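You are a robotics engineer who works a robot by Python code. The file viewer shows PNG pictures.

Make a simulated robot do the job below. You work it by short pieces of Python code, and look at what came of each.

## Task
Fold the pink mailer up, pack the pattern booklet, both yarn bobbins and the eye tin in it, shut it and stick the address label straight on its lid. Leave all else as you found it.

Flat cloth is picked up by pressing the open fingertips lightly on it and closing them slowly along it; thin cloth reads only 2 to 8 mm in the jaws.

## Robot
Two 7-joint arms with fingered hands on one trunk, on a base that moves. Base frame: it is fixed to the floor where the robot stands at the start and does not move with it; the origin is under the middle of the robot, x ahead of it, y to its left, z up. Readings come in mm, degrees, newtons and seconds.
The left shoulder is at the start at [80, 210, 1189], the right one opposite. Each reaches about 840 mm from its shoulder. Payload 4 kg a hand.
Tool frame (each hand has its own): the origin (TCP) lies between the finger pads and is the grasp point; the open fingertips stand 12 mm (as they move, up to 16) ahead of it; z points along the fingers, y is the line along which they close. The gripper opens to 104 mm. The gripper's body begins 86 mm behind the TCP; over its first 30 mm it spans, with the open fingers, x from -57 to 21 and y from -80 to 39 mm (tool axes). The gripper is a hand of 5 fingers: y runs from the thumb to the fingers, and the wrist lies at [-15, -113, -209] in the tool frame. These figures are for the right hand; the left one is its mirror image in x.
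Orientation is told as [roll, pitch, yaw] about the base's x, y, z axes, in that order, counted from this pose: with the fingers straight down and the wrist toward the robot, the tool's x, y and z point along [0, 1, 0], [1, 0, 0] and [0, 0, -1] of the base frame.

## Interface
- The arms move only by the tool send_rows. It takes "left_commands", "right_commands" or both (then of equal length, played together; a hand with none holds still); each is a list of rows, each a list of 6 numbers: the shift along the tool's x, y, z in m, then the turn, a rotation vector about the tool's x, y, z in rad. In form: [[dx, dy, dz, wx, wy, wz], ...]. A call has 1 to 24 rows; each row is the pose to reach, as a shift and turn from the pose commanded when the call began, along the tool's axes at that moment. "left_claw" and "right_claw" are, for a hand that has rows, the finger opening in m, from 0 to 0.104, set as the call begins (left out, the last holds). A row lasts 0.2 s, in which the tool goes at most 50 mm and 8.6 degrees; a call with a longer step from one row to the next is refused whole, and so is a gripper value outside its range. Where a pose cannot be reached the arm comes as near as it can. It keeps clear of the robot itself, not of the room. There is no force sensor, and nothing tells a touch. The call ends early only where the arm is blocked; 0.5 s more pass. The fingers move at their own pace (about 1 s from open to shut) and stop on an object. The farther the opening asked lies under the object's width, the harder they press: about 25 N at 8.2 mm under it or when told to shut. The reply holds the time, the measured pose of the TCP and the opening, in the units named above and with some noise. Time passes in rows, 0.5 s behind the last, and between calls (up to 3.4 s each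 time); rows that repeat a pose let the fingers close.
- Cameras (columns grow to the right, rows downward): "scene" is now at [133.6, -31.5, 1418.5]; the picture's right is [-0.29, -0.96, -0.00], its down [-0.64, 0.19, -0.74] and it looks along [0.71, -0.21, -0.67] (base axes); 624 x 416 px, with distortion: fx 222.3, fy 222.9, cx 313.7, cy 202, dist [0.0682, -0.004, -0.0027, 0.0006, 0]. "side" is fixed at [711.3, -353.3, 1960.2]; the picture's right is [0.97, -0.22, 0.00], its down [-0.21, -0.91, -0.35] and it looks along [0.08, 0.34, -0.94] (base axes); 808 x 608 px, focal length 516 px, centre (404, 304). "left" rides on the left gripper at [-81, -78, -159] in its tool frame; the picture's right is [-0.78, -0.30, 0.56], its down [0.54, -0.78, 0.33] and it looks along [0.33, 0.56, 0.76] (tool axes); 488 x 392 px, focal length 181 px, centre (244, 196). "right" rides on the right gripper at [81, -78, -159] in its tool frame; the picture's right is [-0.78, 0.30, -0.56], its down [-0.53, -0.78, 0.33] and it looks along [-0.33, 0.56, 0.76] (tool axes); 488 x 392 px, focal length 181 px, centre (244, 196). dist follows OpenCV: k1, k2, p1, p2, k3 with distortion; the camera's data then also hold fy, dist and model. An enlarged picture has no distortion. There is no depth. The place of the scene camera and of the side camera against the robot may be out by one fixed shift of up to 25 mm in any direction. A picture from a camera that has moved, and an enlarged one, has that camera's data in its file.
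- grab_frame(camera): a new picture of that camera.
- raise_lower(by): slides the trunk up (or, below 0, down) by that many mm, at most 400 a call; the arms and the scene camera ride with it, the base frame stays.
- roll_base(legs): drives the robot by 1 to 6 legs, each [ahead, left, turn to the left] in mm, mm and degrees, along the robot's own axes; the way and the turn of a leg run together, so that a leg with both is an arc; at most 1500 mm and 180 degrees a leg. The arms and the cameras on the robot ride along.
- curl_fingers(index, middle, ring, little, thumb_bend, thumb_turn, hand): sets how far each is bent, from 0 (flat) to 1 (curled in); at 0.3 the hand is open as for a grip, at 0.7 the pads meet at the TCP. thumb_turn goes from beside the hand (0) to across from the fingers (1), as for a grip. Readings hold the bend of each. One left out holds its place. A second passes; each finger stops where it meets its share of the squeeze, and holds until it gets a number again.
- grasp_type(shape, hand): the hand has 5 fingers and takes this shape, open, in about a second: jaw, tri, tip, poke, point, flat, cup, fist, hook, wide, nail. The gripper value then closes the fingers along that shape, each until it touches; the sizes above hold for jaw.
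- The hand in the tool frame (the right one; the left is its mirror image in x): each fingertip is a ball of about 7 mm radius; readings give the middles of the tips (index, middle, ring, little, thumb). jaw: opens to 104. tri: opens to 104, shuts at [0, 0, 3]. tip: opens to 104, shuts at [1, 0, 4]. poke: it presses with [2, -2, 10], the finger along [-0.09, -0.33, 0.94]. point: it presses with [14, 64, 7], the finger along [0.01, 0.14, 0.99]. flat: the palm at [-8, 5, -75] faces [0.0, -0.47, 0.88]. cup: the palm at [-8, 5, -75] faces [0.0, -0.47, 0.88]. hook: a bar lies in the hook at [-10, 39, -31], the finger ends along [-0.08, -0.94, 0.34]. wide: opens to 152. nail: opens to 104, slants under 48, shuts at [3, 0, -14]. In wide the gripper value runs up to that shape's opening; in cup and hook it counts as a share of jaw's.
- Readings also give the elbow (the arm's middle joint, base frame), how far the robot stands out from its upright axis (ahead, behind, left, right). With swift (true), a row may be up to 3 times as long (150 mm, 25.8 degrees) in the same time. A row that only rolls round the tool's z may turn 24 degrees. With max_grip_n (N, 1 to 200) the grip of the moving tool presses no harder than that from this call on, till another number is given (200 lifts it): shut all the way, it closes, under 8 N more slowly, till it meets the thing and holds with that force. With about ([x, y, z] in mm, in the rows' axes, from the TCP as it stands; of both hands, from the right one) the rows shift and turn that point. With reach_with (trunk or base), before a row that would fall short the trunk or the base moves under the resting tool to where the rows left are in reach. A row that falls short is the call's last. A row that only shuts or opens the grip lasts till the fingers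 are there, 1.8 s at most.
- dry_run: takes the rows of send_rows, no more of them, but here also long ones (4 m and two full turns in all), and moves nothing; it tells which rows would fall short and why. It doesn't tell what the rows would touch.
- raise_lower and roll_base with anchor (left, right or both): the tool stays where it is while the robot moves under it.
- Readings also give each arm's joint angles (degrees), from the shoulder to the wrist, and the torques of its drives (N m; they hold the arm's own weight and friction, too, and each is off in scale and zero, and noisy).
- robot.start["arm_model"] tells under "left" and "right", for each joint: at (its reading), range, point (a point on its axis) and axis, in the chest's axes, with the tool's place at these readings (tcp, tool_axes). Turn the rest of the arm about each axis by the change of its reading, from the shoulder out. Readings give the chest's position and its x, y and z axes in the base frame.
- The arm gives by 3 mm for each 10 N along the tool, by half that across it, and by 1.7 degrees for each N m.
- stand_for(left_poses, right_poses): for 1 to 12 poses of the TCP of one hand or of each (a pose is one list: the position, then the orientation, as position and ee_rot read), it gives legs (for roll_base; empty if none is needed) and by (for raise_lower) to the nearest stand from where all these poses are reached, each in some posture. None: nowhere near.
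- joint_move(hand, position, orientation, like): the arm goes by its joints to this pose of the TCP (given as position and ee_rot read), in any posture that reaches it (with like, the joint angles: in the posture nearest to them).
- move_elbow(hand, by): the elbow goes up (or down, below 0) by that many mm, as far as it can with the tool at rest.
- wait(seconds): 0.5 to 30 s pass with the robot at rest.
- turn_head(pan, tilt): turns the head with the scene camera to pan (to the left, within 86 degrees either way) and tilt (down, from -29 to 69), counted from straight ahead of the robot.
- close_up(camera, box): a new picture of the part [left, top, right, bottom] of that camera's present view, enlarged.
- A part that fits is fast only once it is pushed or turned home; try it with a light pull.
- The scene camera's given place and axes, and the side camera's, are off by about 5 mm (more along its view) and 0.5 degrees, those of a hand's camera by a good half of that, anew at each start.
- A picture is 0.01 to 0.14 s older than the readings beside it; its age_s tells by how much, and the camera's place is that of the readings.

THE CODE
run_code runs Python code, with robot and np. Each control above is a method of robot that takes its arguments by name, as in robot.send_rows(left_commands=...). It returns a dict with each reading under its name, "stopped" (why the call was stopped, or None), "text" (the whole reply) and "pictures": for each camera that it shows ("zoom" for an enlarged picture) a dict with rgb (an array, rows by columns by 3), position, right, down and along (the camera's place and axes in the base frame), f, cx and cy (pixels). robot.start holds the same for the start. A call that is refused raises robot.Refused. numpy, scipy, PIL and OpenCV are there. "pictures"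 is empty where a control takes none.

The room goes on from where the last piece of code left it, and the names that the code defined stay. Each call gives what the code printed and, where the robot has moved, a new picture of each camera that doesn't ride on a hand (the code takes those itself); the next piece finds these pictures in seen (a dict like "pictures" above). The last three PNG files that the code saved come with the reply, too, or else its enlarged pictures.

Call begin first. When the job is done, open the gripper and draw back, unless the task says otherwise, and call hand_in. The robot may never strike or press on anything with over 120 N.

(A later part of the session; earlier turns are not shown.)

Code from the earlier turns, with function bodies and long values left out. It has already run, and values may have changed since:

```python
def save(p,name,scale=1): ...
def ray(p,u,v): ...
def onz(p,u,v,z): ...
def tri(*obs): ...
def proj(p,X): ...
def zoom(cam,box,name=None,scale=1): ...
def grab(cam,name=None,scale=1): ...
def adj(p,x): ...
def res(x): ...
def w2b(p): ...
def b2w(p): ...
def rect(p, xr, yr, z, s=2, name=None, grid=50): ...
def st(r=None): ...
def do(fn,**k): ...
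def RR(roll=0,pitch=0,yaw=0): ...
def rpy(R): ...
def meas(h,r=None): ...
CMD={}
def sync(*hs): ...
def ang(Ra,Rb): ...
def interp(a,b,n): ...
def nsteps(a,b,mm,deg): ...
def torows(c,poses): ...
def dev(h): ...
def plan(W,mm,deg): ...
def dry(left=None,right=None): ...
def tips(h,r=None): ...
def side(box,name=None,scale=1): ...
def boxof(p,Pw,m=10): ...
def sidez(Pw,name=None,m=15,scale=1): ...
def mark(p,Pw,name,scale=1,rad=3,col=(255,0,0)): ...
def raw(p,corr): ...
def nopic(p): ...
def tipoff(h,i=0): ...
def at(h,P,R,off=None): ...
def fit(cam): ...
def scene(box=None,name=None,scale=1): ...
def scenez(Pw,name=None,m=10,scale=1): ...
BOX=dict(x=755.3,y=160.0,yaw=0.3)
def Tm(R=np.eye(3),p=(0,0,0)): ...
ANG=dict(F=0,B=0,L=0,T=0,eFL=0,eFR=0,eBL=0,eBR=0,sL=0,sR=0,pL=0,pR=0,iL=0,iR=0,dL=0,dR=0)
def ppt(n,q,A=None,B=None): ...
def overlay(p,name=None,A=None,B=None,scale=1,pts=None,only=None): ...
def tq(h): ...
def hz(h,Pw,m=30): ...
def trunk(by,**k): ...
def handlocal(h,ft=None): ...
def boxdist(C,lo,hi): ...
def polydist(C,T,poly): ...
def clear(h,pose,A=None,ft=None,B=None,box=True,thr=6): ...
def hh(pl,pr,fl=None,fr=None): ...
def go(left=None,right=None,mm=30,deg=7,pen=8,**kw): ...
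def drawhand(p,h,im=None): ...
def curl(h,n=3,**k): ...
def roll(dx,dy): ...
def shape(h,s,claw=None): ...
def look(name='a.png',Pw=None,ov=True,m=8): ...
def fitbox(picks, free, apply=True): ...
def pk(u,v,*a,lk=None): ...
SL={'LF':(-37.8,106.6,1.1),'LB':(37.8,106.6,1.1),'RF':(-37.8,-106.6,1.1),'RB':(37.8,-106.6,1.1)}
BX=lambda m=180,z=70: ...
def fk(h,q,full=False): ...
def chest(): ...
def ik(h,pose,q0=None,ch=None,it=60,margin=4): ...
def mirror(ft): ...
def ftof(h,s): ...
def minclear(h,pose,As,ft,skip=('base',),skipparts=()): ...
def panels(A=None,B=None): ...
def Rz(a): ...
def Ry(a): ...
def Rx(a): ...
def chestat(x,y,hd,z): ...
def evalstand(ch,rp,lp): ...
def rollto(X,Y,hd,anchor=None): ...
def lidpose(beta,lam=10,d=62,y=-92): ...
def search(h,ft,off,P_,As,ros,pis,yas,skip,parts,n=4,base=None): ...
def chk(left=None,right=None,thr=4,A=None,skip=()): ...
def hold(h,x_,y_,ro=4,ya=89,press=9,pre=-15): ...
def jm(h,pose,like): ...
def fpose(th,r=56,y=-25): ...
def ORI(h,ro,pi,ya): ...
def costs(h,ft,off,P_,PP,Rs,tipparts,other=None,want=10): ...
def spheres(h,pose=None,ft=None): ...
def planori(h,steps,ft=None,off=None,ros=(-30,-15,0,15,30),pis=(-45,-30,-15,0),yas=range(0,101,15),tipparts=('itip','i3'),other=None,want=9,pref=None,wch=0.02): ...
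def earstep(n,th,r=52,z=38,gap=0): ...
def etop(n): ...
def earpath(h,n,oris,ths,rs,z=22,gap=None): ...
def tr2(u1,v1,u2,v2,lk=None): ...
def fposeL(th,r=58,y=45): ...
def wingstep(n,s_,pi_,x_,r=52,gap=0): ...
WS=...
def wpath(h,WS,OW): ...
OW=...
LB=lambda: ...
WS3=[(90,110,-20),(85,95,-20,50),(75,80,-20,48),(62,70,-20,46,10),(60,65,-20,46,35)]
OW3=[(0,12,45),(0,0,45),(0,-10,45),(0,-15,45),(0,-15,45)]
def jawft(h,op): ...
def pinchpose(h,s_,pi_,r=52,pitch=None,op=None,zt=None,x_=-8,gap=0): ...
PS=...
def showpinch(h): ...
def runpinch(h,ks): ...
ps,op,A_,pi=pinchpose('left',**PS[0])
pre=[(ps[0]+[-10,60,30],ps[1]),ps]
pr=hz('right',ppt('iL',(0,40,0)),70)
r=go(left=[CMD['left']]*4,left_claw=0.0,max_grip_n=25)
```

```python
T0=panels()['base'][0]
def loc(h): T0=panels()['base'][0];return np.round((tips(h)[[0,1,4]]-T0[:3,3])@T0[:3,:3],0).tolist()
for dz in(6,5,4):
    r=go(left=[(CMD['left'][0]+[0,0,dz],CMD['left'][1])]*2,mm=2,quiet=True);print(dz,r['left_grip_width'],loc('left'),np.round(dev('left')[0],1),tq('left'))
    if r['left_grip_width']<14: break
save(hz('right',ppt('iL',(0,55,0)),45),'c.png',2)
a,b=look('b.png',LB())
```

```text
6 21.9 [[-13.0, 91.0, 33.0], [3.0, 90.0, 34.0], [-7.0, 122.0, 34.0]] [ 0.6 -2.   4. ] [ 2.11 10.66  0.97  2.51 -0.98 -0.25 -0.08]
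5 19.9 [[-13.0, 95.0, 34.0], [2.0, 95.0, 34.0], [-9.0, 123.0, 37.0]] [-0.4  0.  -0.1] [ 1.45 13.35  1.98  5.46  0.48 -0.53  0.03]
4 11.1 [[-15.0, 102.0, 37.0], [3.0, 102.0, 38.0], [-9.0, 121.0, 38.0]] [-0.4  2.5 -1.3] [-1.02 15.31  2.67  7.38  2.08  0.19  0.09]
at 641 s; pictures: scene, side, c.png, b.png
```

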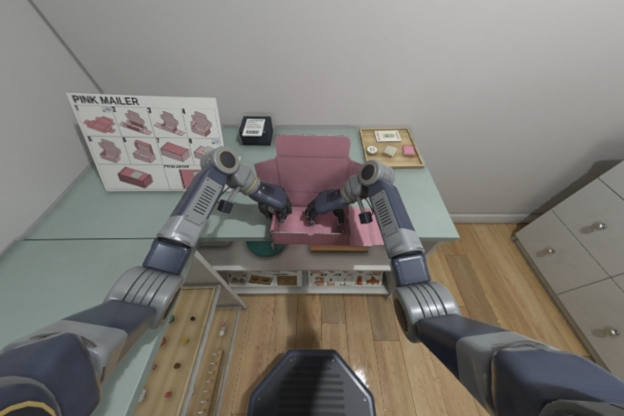

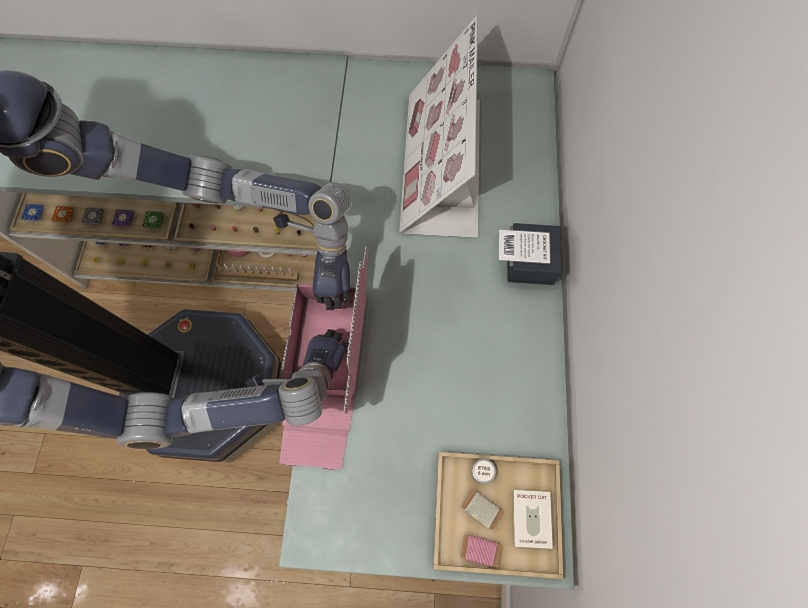

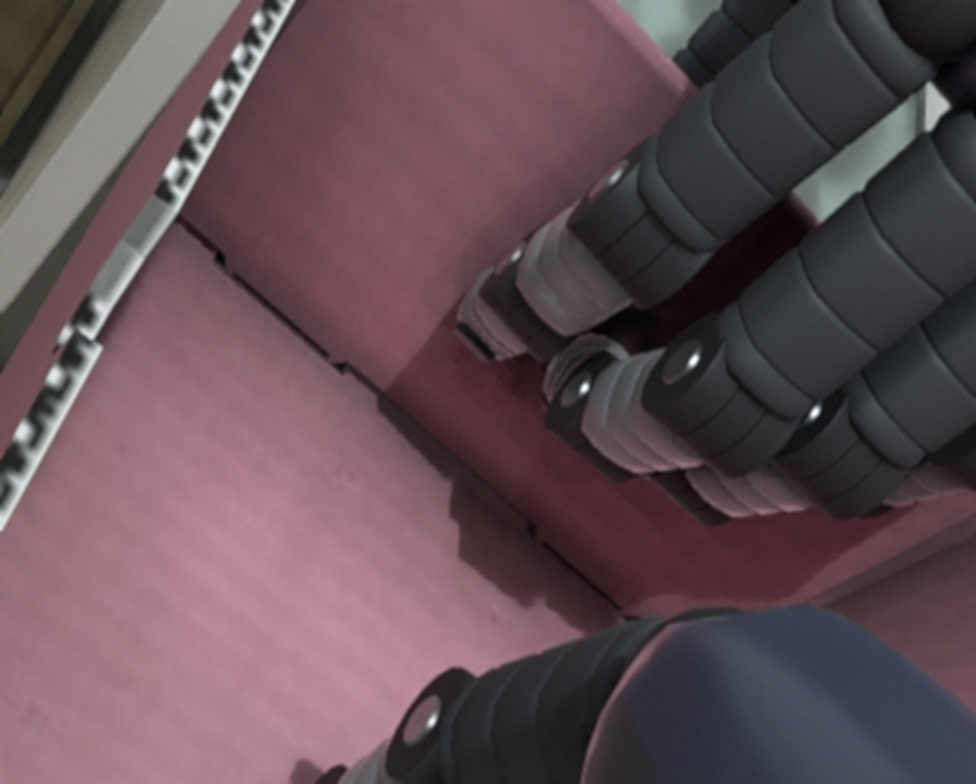

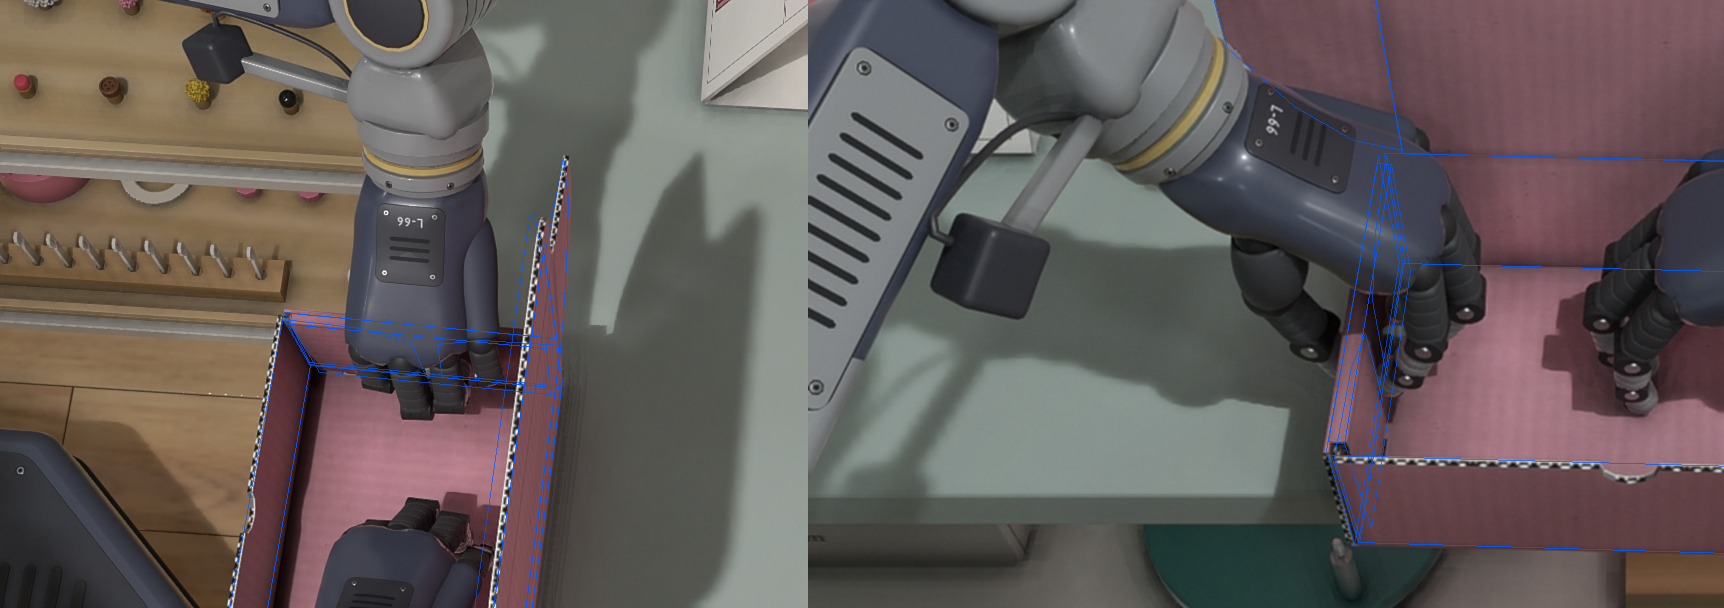

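```python
st()
import inspect
print(PS); print(WS); print(OW); print(WS3); print(OW3); print(ANG); print(BOX)
hz('right',ppt('iL',(0,55,0)),45)
```

```text
left W [595.2 271.4 861.2] rot [0.0, 1.8, -108.3] grip 11.1 q [21.9, 43.1, -39.1, 64.7, 60.1, -90.9, -74.5]
right W [600.4 116.4 834.9] rot [-2.1, -1.1, 70.6] grip 69.3 q [-0.5, 35.7, -10.1, 62.8, 42.8, -87.5, -77.2]
base [119.9, 130.0, -17.3] W [ 76.65 159.37] chest z 1236.5 stopped None t 641.0
[{'s_': 66, 'pi_': 80, 'pitch': -20, 'op': 90, 'gap': 15}, {'s_': 70, 'pi_': 82, 'pitch': -20, 'op': 90}, {'s_': 85, 'pi_': 85, 'pitch': -17, 'op': 90}, {'s_': 90, 'pi_': 95, 'pitch': -14, 'op': 76}, {'s_': 90, 'pi_': 105, 'pitch': -12, 'op': 63}, {'s_': 90, 'pi_': 115, 'zt': 52}, {'s_': 90, 'pi_': 130, 'zt': 45}, {'s_': 90, 'pi_': 143, 'zt': 39}, {'s_': 90, 'pi_': 155, 'zt': 33}, {'s_': 90, 'pi_': 167, 'op': 20.5, 'pitch': 2}, {'s_': 90, 'pi_': 180, 'op': 9, 'pitch': 2}]
[(0, 0, -59, 48, 14), (0, 0, -59, 48), (10, 8, -57, 50), (25, 14, -42), (45, 16, -30), (65, 16, -25), (88, 16, -20), (90, 40, -20), (90, 65, -20), (90, 90, -20), (90, 110, -20)]
[(0, -56, -5), (0, -56, -5), (0, -56, -5), (0, -46, 3), (0, -33, 25), (0, -30, 45), (0, -30, 45), (0, -30, 45), (0, -15, 45), (0, 0, 45), (0, 10, 45)]
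[(90, 110, -20), (85, 95, -20, 50), (75, 80, -20, 48), (62, 70, -20, 46, 10), (60, 65, -20, 46, 35)]
[(0, 12, 45), (0, 0, 45), (0, -10, 45), (0, -15, 45), (0, -15, 45)]
{'F': np.float64(88.37869791660334), 'B': np.float64(86.24544942296012), 'L': 3, 'T': 0, 'eFL': np.float64(90.2708399756542), 'eFR': np.float64(91.10667082328061), 'eBL': np.float64(91.10984277967759), 'eBR': np.float64(89.43025600122446), 'sL': 90, 'sR': 0, 'pL': 99.00000000000001, 'pR': 0, 'iL': 81.0, 'iR': 0, 'dL': 0, 'dR': 0}
{'x': np.float64(600.749103796581), 'y': np.float64(159.16734449624565), 'yaw': np.float64(-1.490475087497486), 'z': 821.3, 'pitch': 0, 'roll': 0}
at 641 s; pictures: 655_zoom.png
```

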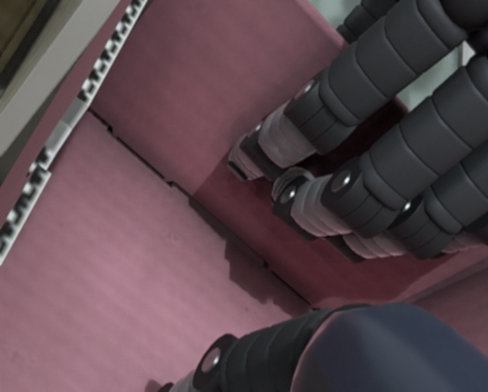

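```python
print(SL)
a=hz('right',np.array([ppt('base',(-60,108,0)),ppt('base',(60,108,0))]),14)
r=go(left=[CMD['left']]*3,left_claw=0.024,quiet=True); print(r['left_grip_width'])
b=hz('right',np.array([ppt('base',(-60,108,0)),ppt('base',(60,108,0))]),14)
print(np.round(tips('left'),1))
```

```text
{'LF': (-37.8, 106.6, 1.1), 'LB': (37.8, 106.6, 1.1), 'RF': (-37.8, -106.6, 1.1), 'RB': (37.8, -106.6, 1.1)}
25.3
[[588.4 251.9 860.1]
 [604.9 249.9 860.1]
 [622.1 250.1 862.4]
 [637.1 245.8 874.6]
 [594.7 289.2 860.2]]
at 642 s; pictures: scene, side, 657_zoom.png, 660_zoom.png
```

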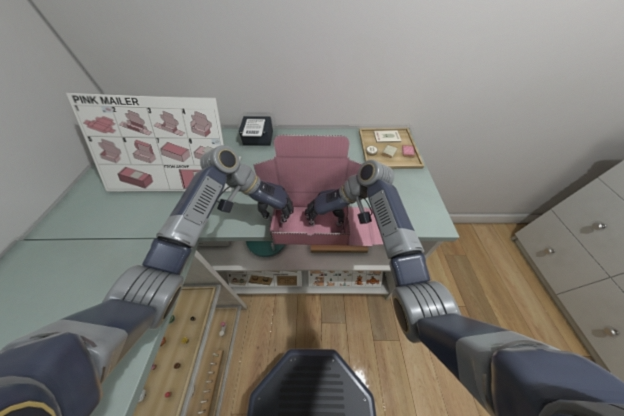

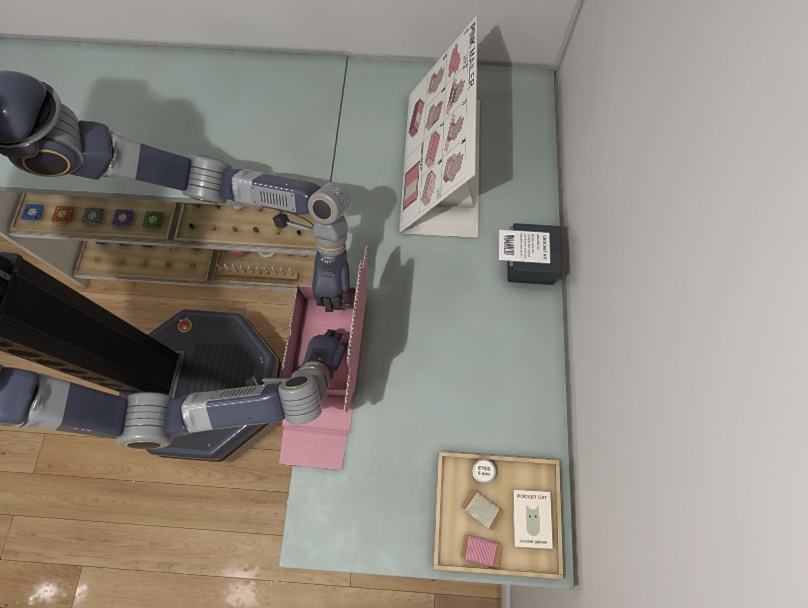

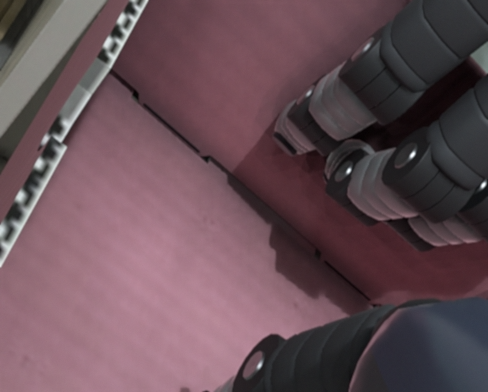

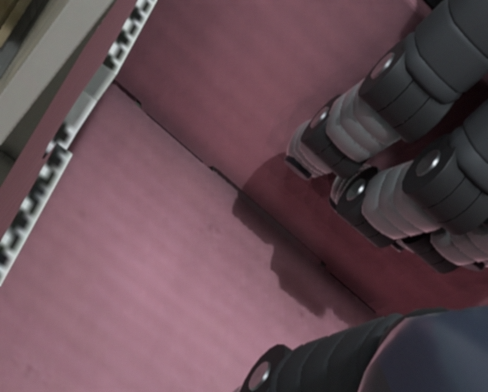

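```python
r=go(left=[CMD['left']]*4,left_claw=0.05,quiet=True); print(r['left_grip_width'])
b=hz('right',np.array([ppt('base',(-60,108,0)),ppt('base',(60,108,0))]),14)
look('a.png',np.array([ppt('base',(-80,140,0)),ppt('base',(80,60,80)),ppt('base',(80,140,80)),ppt('base',(-80,60,0))]))
```

```text
50.5
at 644 s; pictures: scene, side, a.png
```

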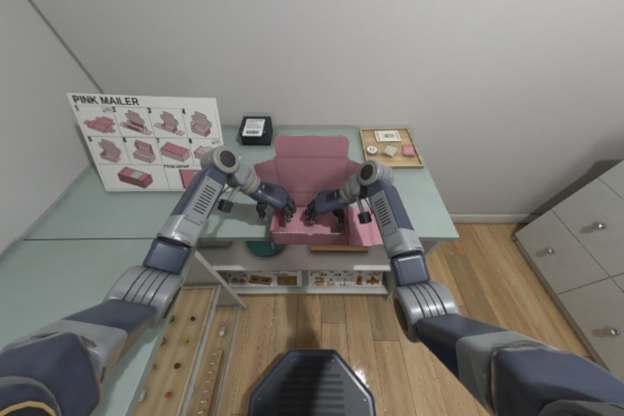

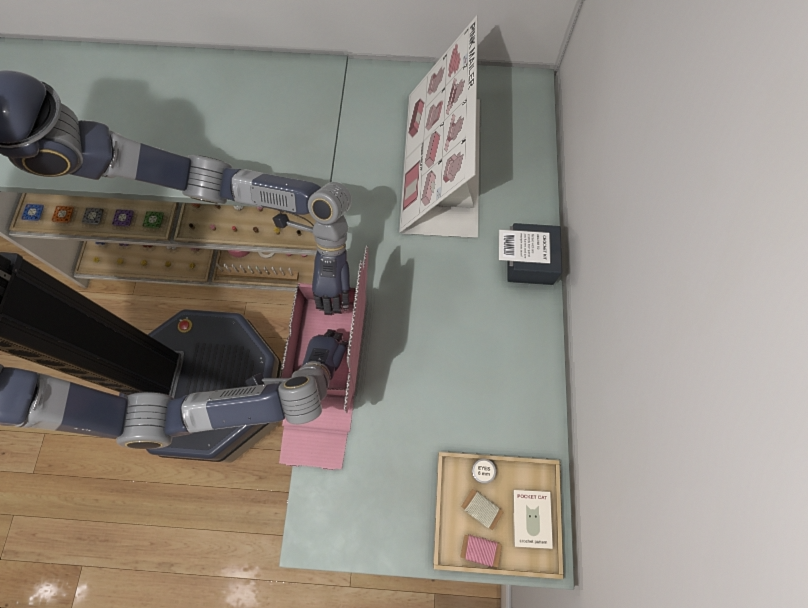

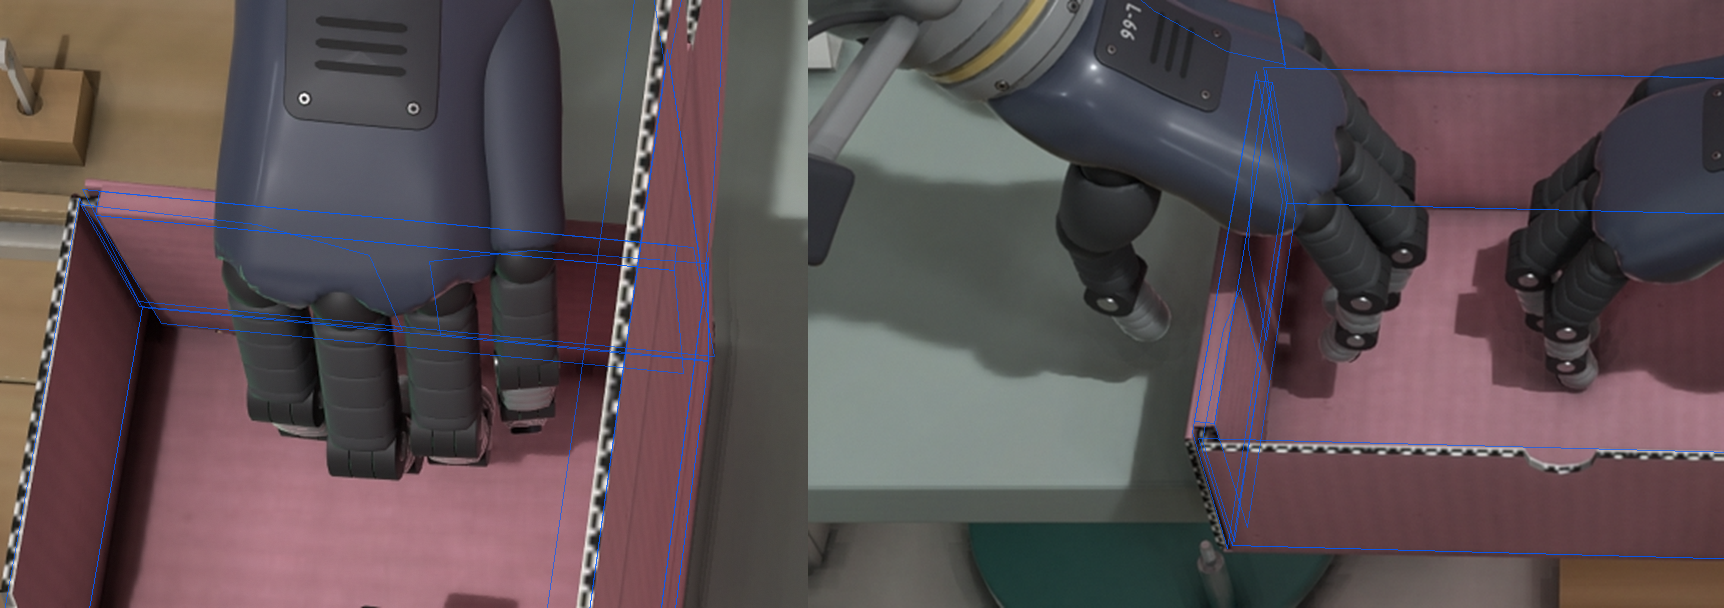

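```python
p,R=CMD['left']; print(p)
go(left=[(p+[-5,3,30],R),(p+[-15,10,80],R),(p+[-40,60,120],R)],mm=20)
up,dn,pr_=hold('right',0,-45,ro=2)
go(right=[dn,up],mm=15,pen=13)
look('a.png',BX(20,80))
```

```text
[595.6  268.86 862.47]
left at [552.9 331.7 983.9] rpy [  0.    1.8 -91.4] dev [-2.7  2.9  1.4] [-0.2  0.   0.1] grip 50.5 q [  36   51  -42   83   73 -107  -62]
right at [584.2 114.9 930.4] rpy [-2.   0.  87.5] dev [-0.3  0.4  1.1] [ 0.  0. -0.] grip 69.1 q [  -1   40  -10   77   43 -101  -65]
at 648 s; pictures: scene, side, a.png
```

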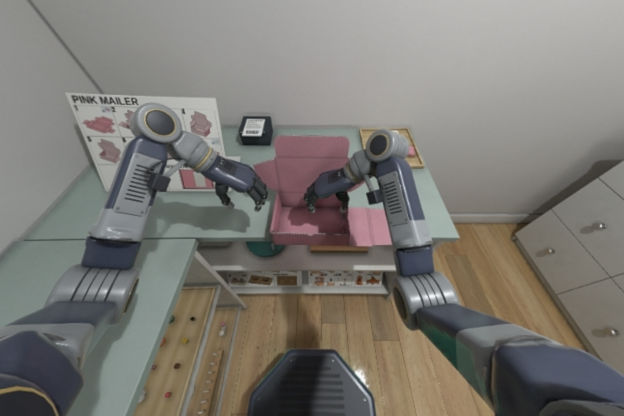

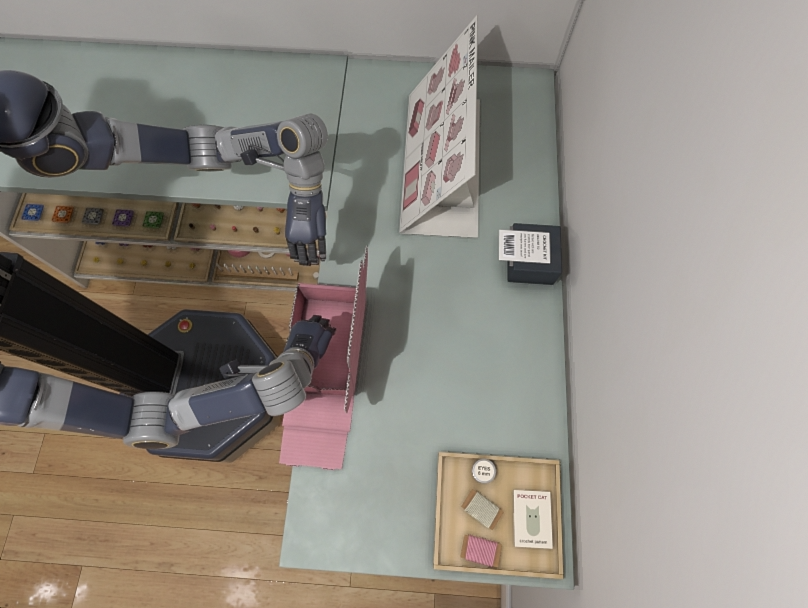

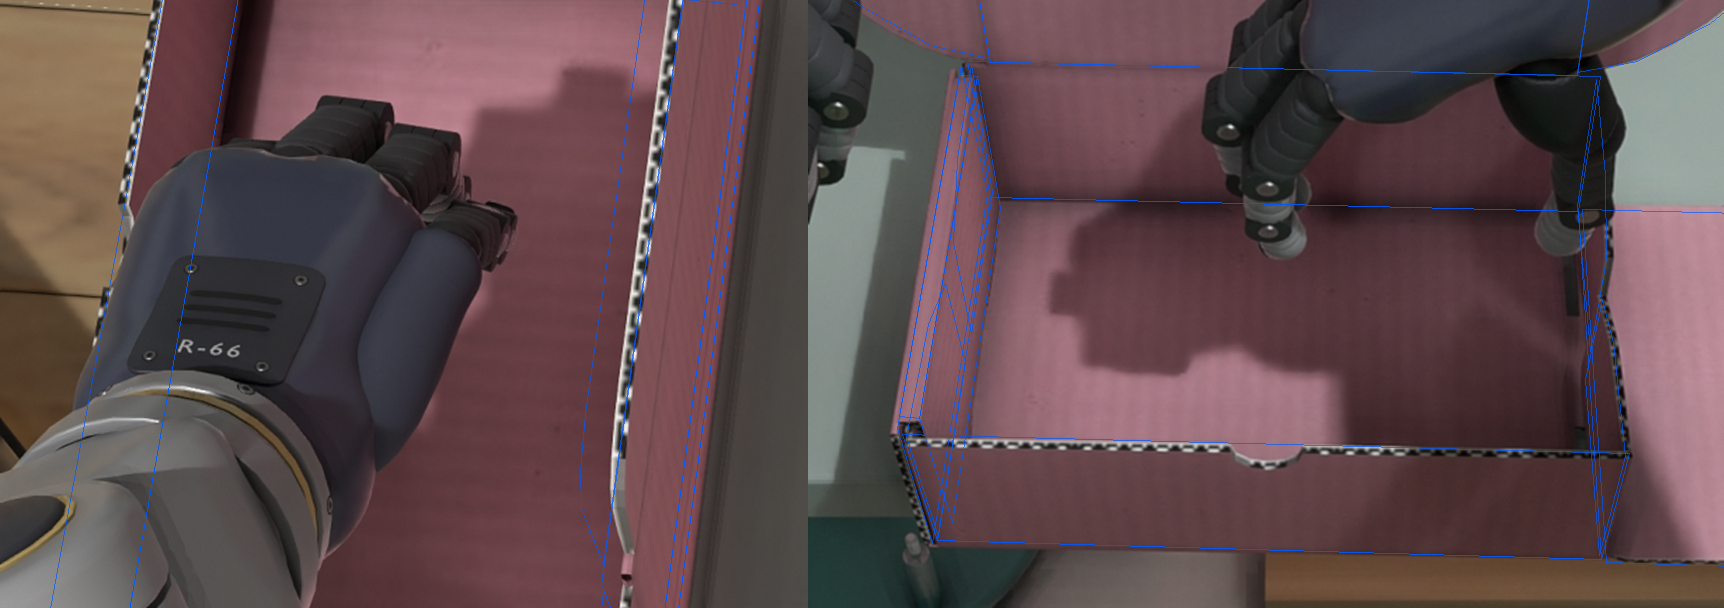

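```python
ft70=jawft('left',70)
for y_ in (45,40,35,30):
    up,dn,pr_=hold('left',0,y_,ro=2)
    print(y_,clear('left',up,ft=ft70,thr=8),clear('left',pr_,ft=ft70,thr=8))
p,R=CMD['right']
go(right=[(p+[-20,-30,25],R),(np.array([510,-70,975]),ORI('right',0,-20,45))],mm=25)
shape('right','point'); curl('right',index=0.06)
```

```text
45 [] [('table', 'itip', -7.0), ('base', 'ttip', -8.3), ('eFL', 't1', 3.6), ('eBL', 't2', 6.6), ('sL', 't1', 6.4), ('pL', 't1', 5.0), ('iL', 't1', 0.5)]
40 [] [('table', 'itip', -7.0), ('base', 'ttip', -8.3), ('iL', 't1', 5.5)]
35 [] [('table', 'itip', -7.0), ('base', 'ttip', -8.3)]
30 [] [('table', 'itip', -7.0), ('base', 'ttip', -8.3)]
right at [511.8 -70.3 976.1] rpy [  0.2 -20.4  45.1] dev [ 1.8 -0.3  1.1] [ 0.4 -0.1  0.2] grip 69.2 q [  22   15   13  111   55 -102  -56]
right [[14.3, 63.5, 0.4], [-9.5, -7.2, -57.3], [-25.1, -9.6, -63.1], [-37.1, -10.0, -66.9], [17.8, 31.6, -27.2]] [0.29, 1.0, 1.0, 1.0, 0.99, 0.87]
right [[10.3, 92.5, -19.0], [-9.5, -7.2, -57.3], [-25.1, -9.6, -63.1], [-37.1, -10.0, -66.9], [17.8, 31.6, -27.2]] [0.03, 1.0, 1.0, 1.0, 0.99, 0.87]
at 656 s; pictures: scene, side
```

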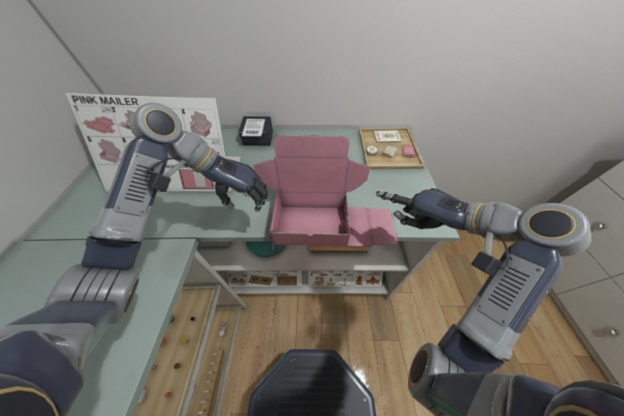

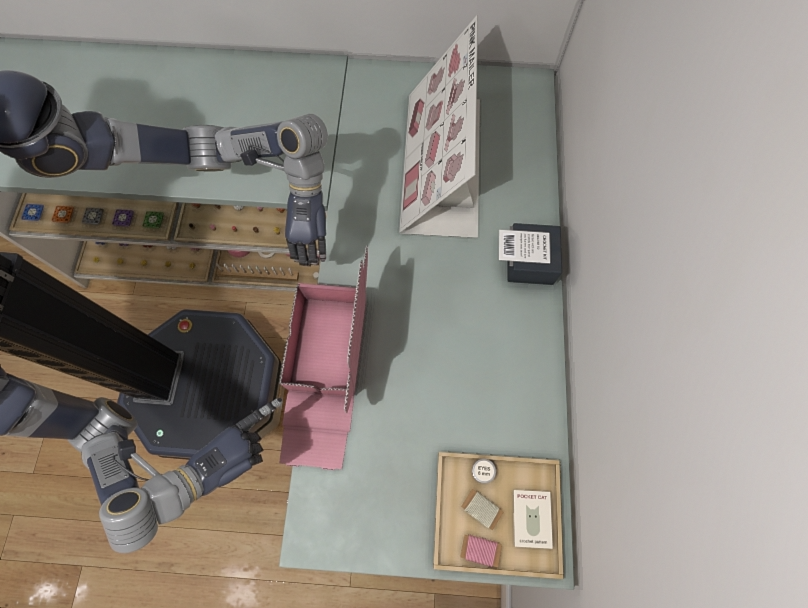

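```python
look('a.png')
WS=[(0,0,-59,48,14),(0,0,-59,48),(10,8,-57,50),(25,14,-42),(45,16,-30),(65,16,-25),(88,16,-20),(90,40,-20),(90,65,-20),(90,90,-20),(90,110,-20),(90,130,-20)]
OW=[(0,-56,-5),(0,-56,-5),(0,-56,-5),(0,-46,3),(0,-33,25),(0,-30,45),(0,-30,45),(0,-30,45),(0,-15,45),(0,0,45),(0,12,45),(0,22,45)]
PW=wpath('right',WS,OW);q=None
for y_ in (40,):
  up,dn,pr_=hold('left',0,y_,ro=2)
  for w,ps in zip(WS,PW):
    P_,A_=wingstep('R',*w);q,e,_,_=ik('right',ps,q)
    print(w,np.round(P_),clear('right',ps,A_,thr=6),hh(pr_,ps,ft70,None),clear('left',pr_,A_,ft70,thr=5)[2:],round(e),np.round(q).astype(int))
print(PS)
```

```text
(0, 0, -59, 48, 14) [536. -80. 799.] [] ('itip', 'itip', 231.4) [] 0 [  52  -16  -16   54  141  -58 -161]
(0, 0, -59, 48) [536. -80. 813.] [('iR', 'itip', 0.1)] ('itip', 'itip', 230.7) [] 0 [  53  -18  -16   59  139  -56 -158]
(10, 8, -57, 50) [537. -81. 843.] [('iR', 'itip', 0.1)] ('itip', 'itip', 232.1) [] 0 [  52  -22  -15   68  135  -52 -153]
(25, 14, -42) [553. -70. 882.] [('iR', 'itip', 0.1)] ('m1', 'itip', 219.1) [] 0 [  34  -25   -4   90  112  -37 -123]
(45, 16, -30) [566. -41. 920.] [('iR', 'itip', 0.1)] ('m1', 'itip', 195.5) [] 0 [ 13 -13  19 102  71 -59 -78]
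(65, 16, -25) [572.  -2. 945.] [('iR', 'itip', 0.1)] ('palm', 'itip', 164.3) [] 0 [ 11   4  24  95  64 -85 -78]
(88, 16, -20) [578.  50. 954.] [('iR', 'itip', 0.1)] ('palm', 'itip', 116.1) [] 0 [  5   1  19 100  62 -76 -71]
(90, 40, -20) [579.  77. 946.] [('iR', 'itip', 0.1)] ('palm', 'itip', 88.5) [] 0 [  3  -1  16 101  62 -70 -70]
(90, 65, -20) [579.  95. 930.] [('iR', 'itip', 0.1)] ('palm', 'itip', 66.8) [] 0 [  0   4  11 107  41 -79 -53]
(90, 90, -20) [579. 104. 908.] [('iR', 'itip', 0.1)] ('i1', 'itip', 54.4) [] 0 [ -3  12   6 106  25 -91 -42]
(90, 110, -20) [579. 105. 889.] [('iR', 'itip', 0.1)] ('i1', 'itip', 50.6) [] 0 [  -5   20    2  101   16 -101  -36]
(90, 130, -20) [579.  99. 871.] [('F', 'ttip', 5.1), ('pR', 't3', 2.5), ('iR', 'itip', 0.1)] ('m1', 'itip', 51.4) [] 0 [  -6   26   -2   94   10 -107  -34]
[{'s_': 66, 'pi_': 80, 'pitch': -20, 'op': 90, 'gap': 15}, {'s_': 70, 'pi_': 82, 'pitch': -20, 'op': 90}, {'s_': 85, 'pi_': 85, 'pitch': -17, 'op': 90}, {'s_': 90, 'pi_': 95, 'pitch': -14, 'op': 76}, {'s_': 90, 'pi_': 105, 'pitch': -12, 'op': 63}, {'s_': 90, 'pi_': 115, 'zt': 52}, {'s_': 90, 'pi_': 130, 'zt': 45}, {'s_': 90, 'pi_': 143, 'zt': 39}, {'s_': 90, 'pi_': 155, 'zt': 33}, {'s_': 90, 'pi_': 167, 'op': 20.5, 'pitch': 2}, {'s_': 90, 'pi_': 180, 'op': 9, 'pitch': 2}]
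at 656 s; pictures: a.png
```

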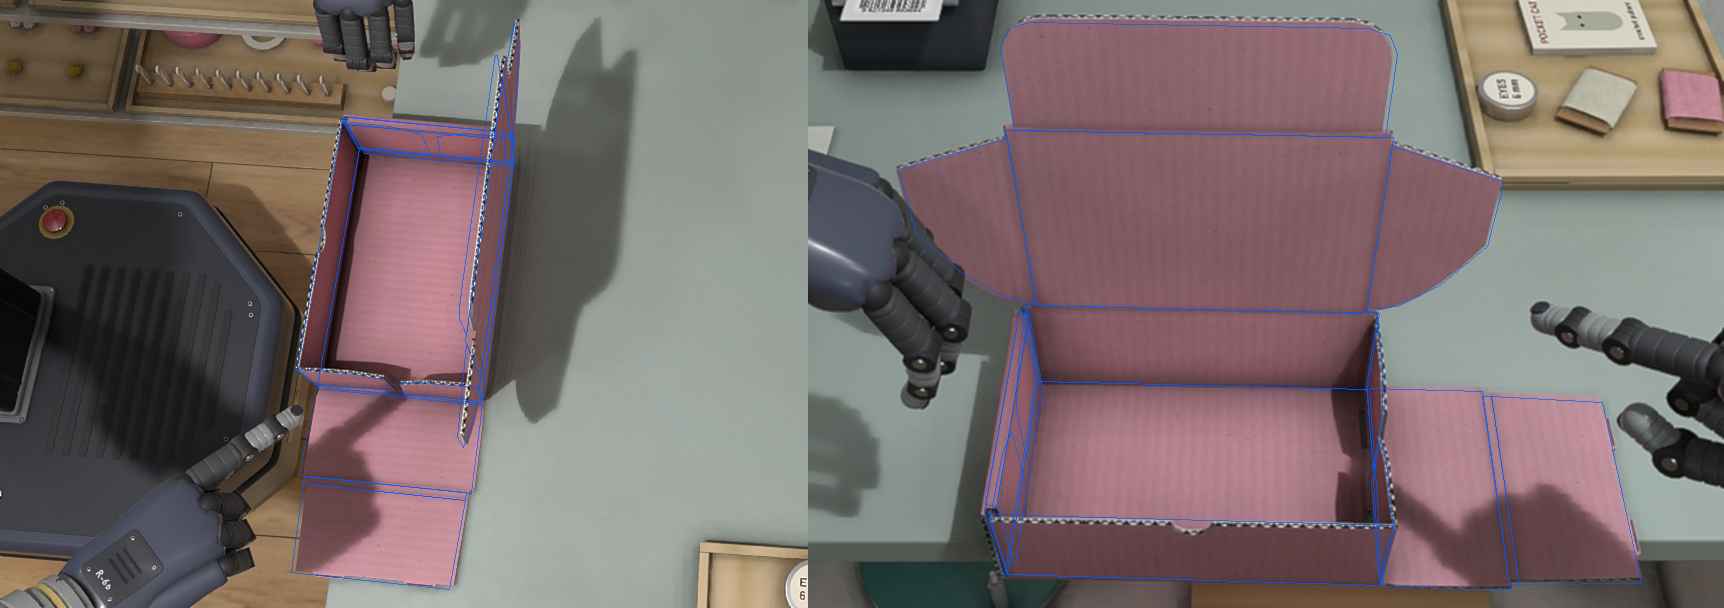

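```python
up,dn,pr_=hold('left',0,40,ro=2)
p,R=CMD['left']
go(left=[(np.array([565,260,975]),R),(up[0]+[0,0,25],up[1]),up],left_claw=0.07,mm=25)
go(left=dn,mm=15); go(left=pr_,mm=4,pen=13)
WS[0]=(0,0,-56,48,14);WS[1]=(0,0,-56,48);WS[2]=(10,8,-55,50)
PW=wpath('right',WS,OW)
p0,R_=PW[0]
pre=[(p0+[-45,-10,70],R_),(p0+[-35,0,0],R_),(p0,R_)]
print(chk(right=pre))
dry(right=pre)
```

```text
left at [587.3 201.  930.5] rpy [  1.6   0.1 -90.4] dev [0.6 1.4 1.2] [0.1 0.4 0.1] grip 67.1 q [ 20  50 -49  74  68 -87 -57]
left at [603.4 201.  844.8] rpy [  1.6   0.1 -90.4] dev [1.7 1.8 0.5] [0.1 0.4 0.1] grip 67.1 q [ 18  45 -49  62  66 -78 -69]
left at [602.  199.1 835.8] rpy [  2.1  -0.5 -90.4] dev [ 0.3 -0.  12.3] [-0.5 -0.1  0.1] grip 70.4 q [ 17  44 -49  60  66 -76 -71]
chk {} hands ('palm', 'itip', 199.3)
{}
every row is in reach
right fingertips at the last pose, as now bent (base frame): [[492.0, -234.0, 800.0], [404.0, -220.0, 739.0], [392.0, -231.0, 739.0], [384.0, -241.0, 742.0], [457.0, -211.0, 753.0]]
at 661 s; pictures: scene, side
```

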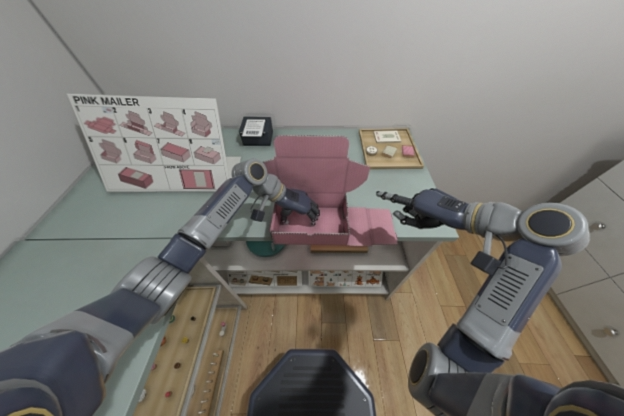

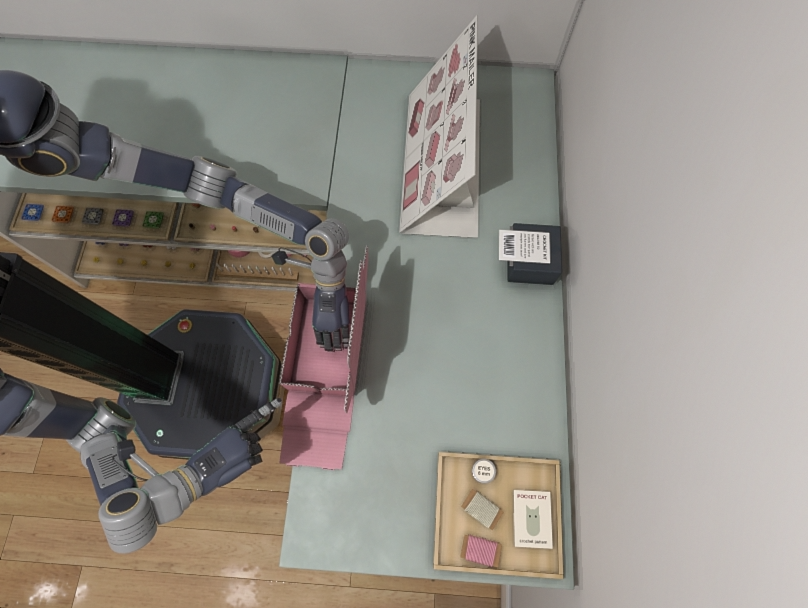

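```python
up,dn,pr_=hold('left',0,40,ro=2,press=6); go(left=pr_,mm=4,pen=13)
go(right=pre[0],mm=30); go(right=pre[1],mm=20); go(right=pre[2],mm=10)
print(tips('right')[0])
go(right=PW[1:3],mm=8,deg=3)
ANG.update(wingstep('R',*WS[2])[1])
look('a.png',np.array([ppt('base',(-90,-280,0)),ppt('base',(80,-60,80)),ppt('base',(80,-280,80)),ppt('base',(-90,-60,0))]))
```

```text
left at [601.8 199.  835.8] rpy [  2.   -0.2 -90.5] dev [ 0.1 -0.2  9.3] [-0.2  0.  -0. ] grip 67.7 q [ 18  44 -49  60  66 -77 -71]
right at [457.4 -95.4 782.8] rpy [ -0.1 -56.1  -4.7] dev [0.6 1.5 1. ] [-0.1 -0.1  0.2] grip 47.0 q [  74  -31  -11   78  110  -67 -139]
right at [465.  -88.  714.4] rpy [ -0.1 -56.2  -4.6] dev [-1.7 -1.1  2.6] [-0.1 -0.2  0.3] grip 47.0 q [  79  -22  -16   57  115  -71 -151]
right at [502.1 -86.7 713.7] rpy [ -0.1 -56.2  -4.7] dev [0.3 0.2 1.9] [-0.1 -0.2  0.2] grip 47.0 q [  83  -19  -27   54  119  -65 -154]
[538.5  -79.32 801.13]
right at [502.4 -88.2 756.1] rpy [ -0.1 -56.   -4.7] dev [-0.3 -0.4  0. ] [-0.1  0.   0.2] grip 50.3 q [  79  -25  -23   68  115  -61 -146]
at 670 s; pictures: scene, side, a.png
```

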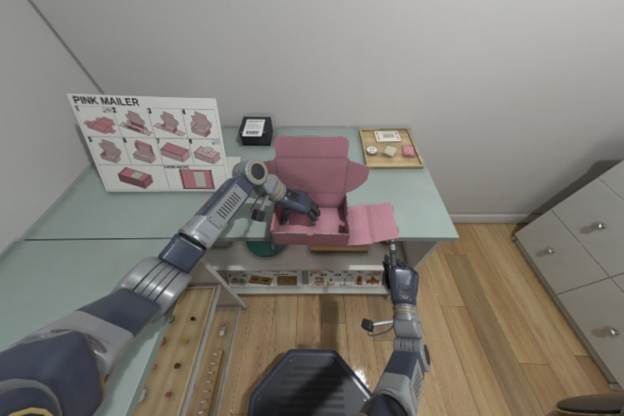

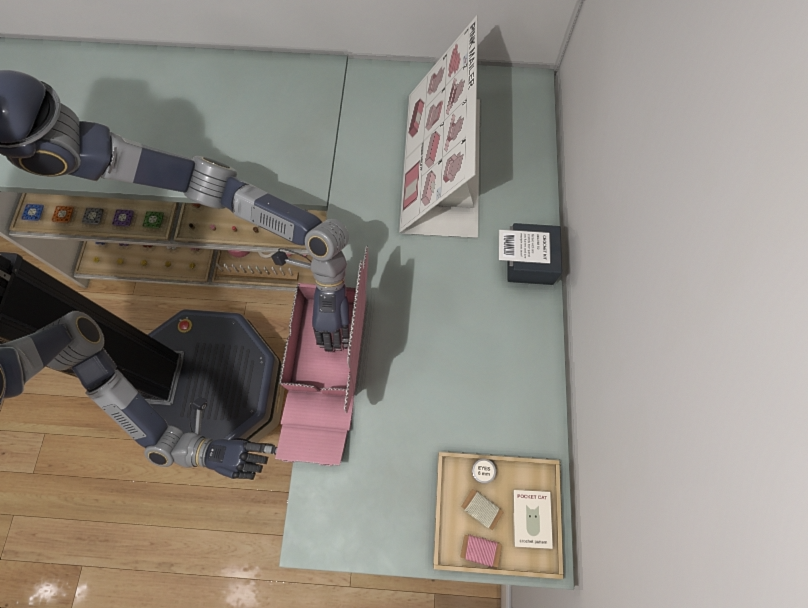

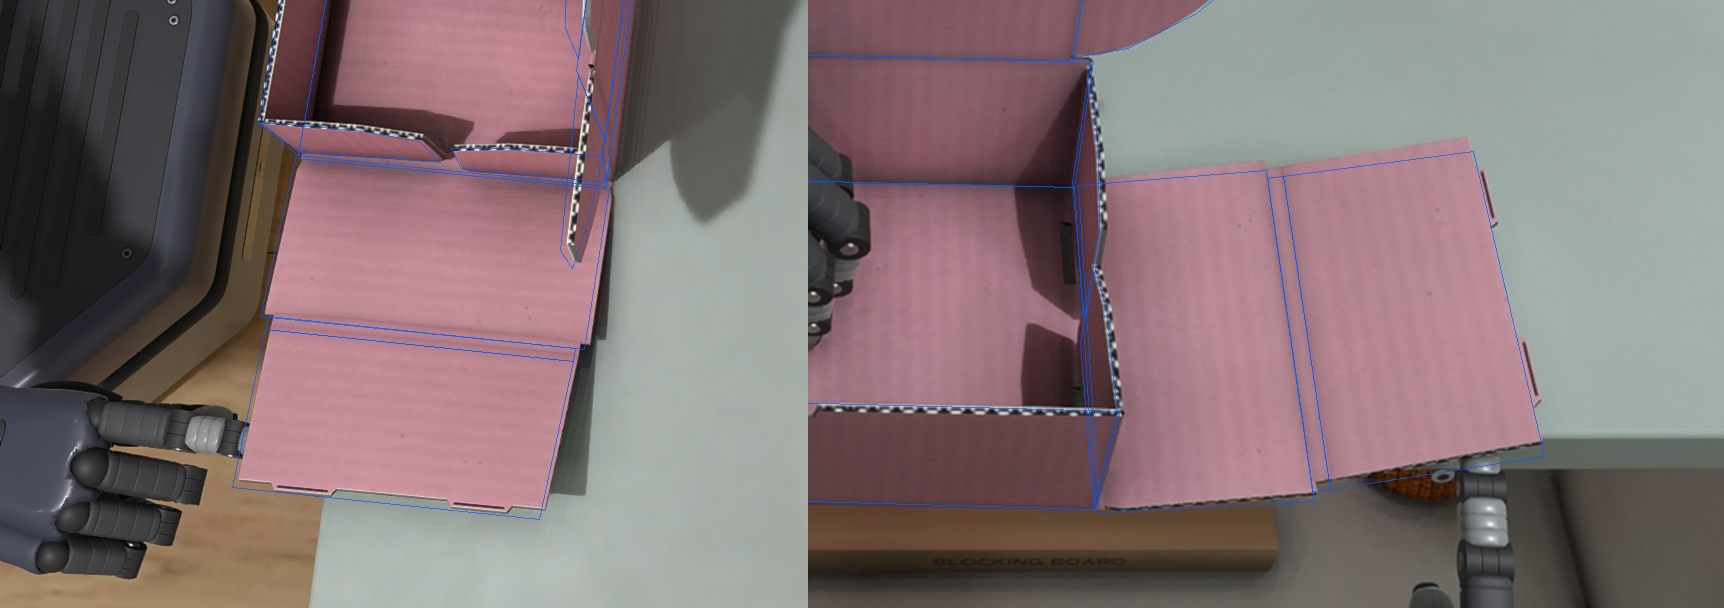

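```python
RB=lambda: np.array([ppt('base',(-90,-220,0)),ppt('base',(80,-30,130)),ppt('base',(80,-220,130)),ppt('base',(-90,-30,0))])
go(right=PW[3:6],mm=10,deg=4)
ANG.update(wingstep('R',*WS[5])[1])
look('a.png',RB())
go(right=PW[6:8],mm=8,deg=4)
ANG.update(wingstep('R',*WS[7])[1])
look('b.png',RB())
```

```text
right at [529.4 -59.3 882.8] rpy [  0.1 -30.1  44.9] dev [ 0.5 -0.6  0.8] [ 0.1 -0.  -0. ] grip 43.5 q [ 51   4 -18  96  66 -83 -76]
right at [536.7  19.5 884.8] rpy [  0.3 -30.3  44.8] dev [ 0.7 -0.4  1. ] [ 0.4 -0.  -0. ] grip 43.8 q [ 43  -2 -24 101  61 -71 -70]
at 676 s; pictures: scene, side, a.png, b.png
```

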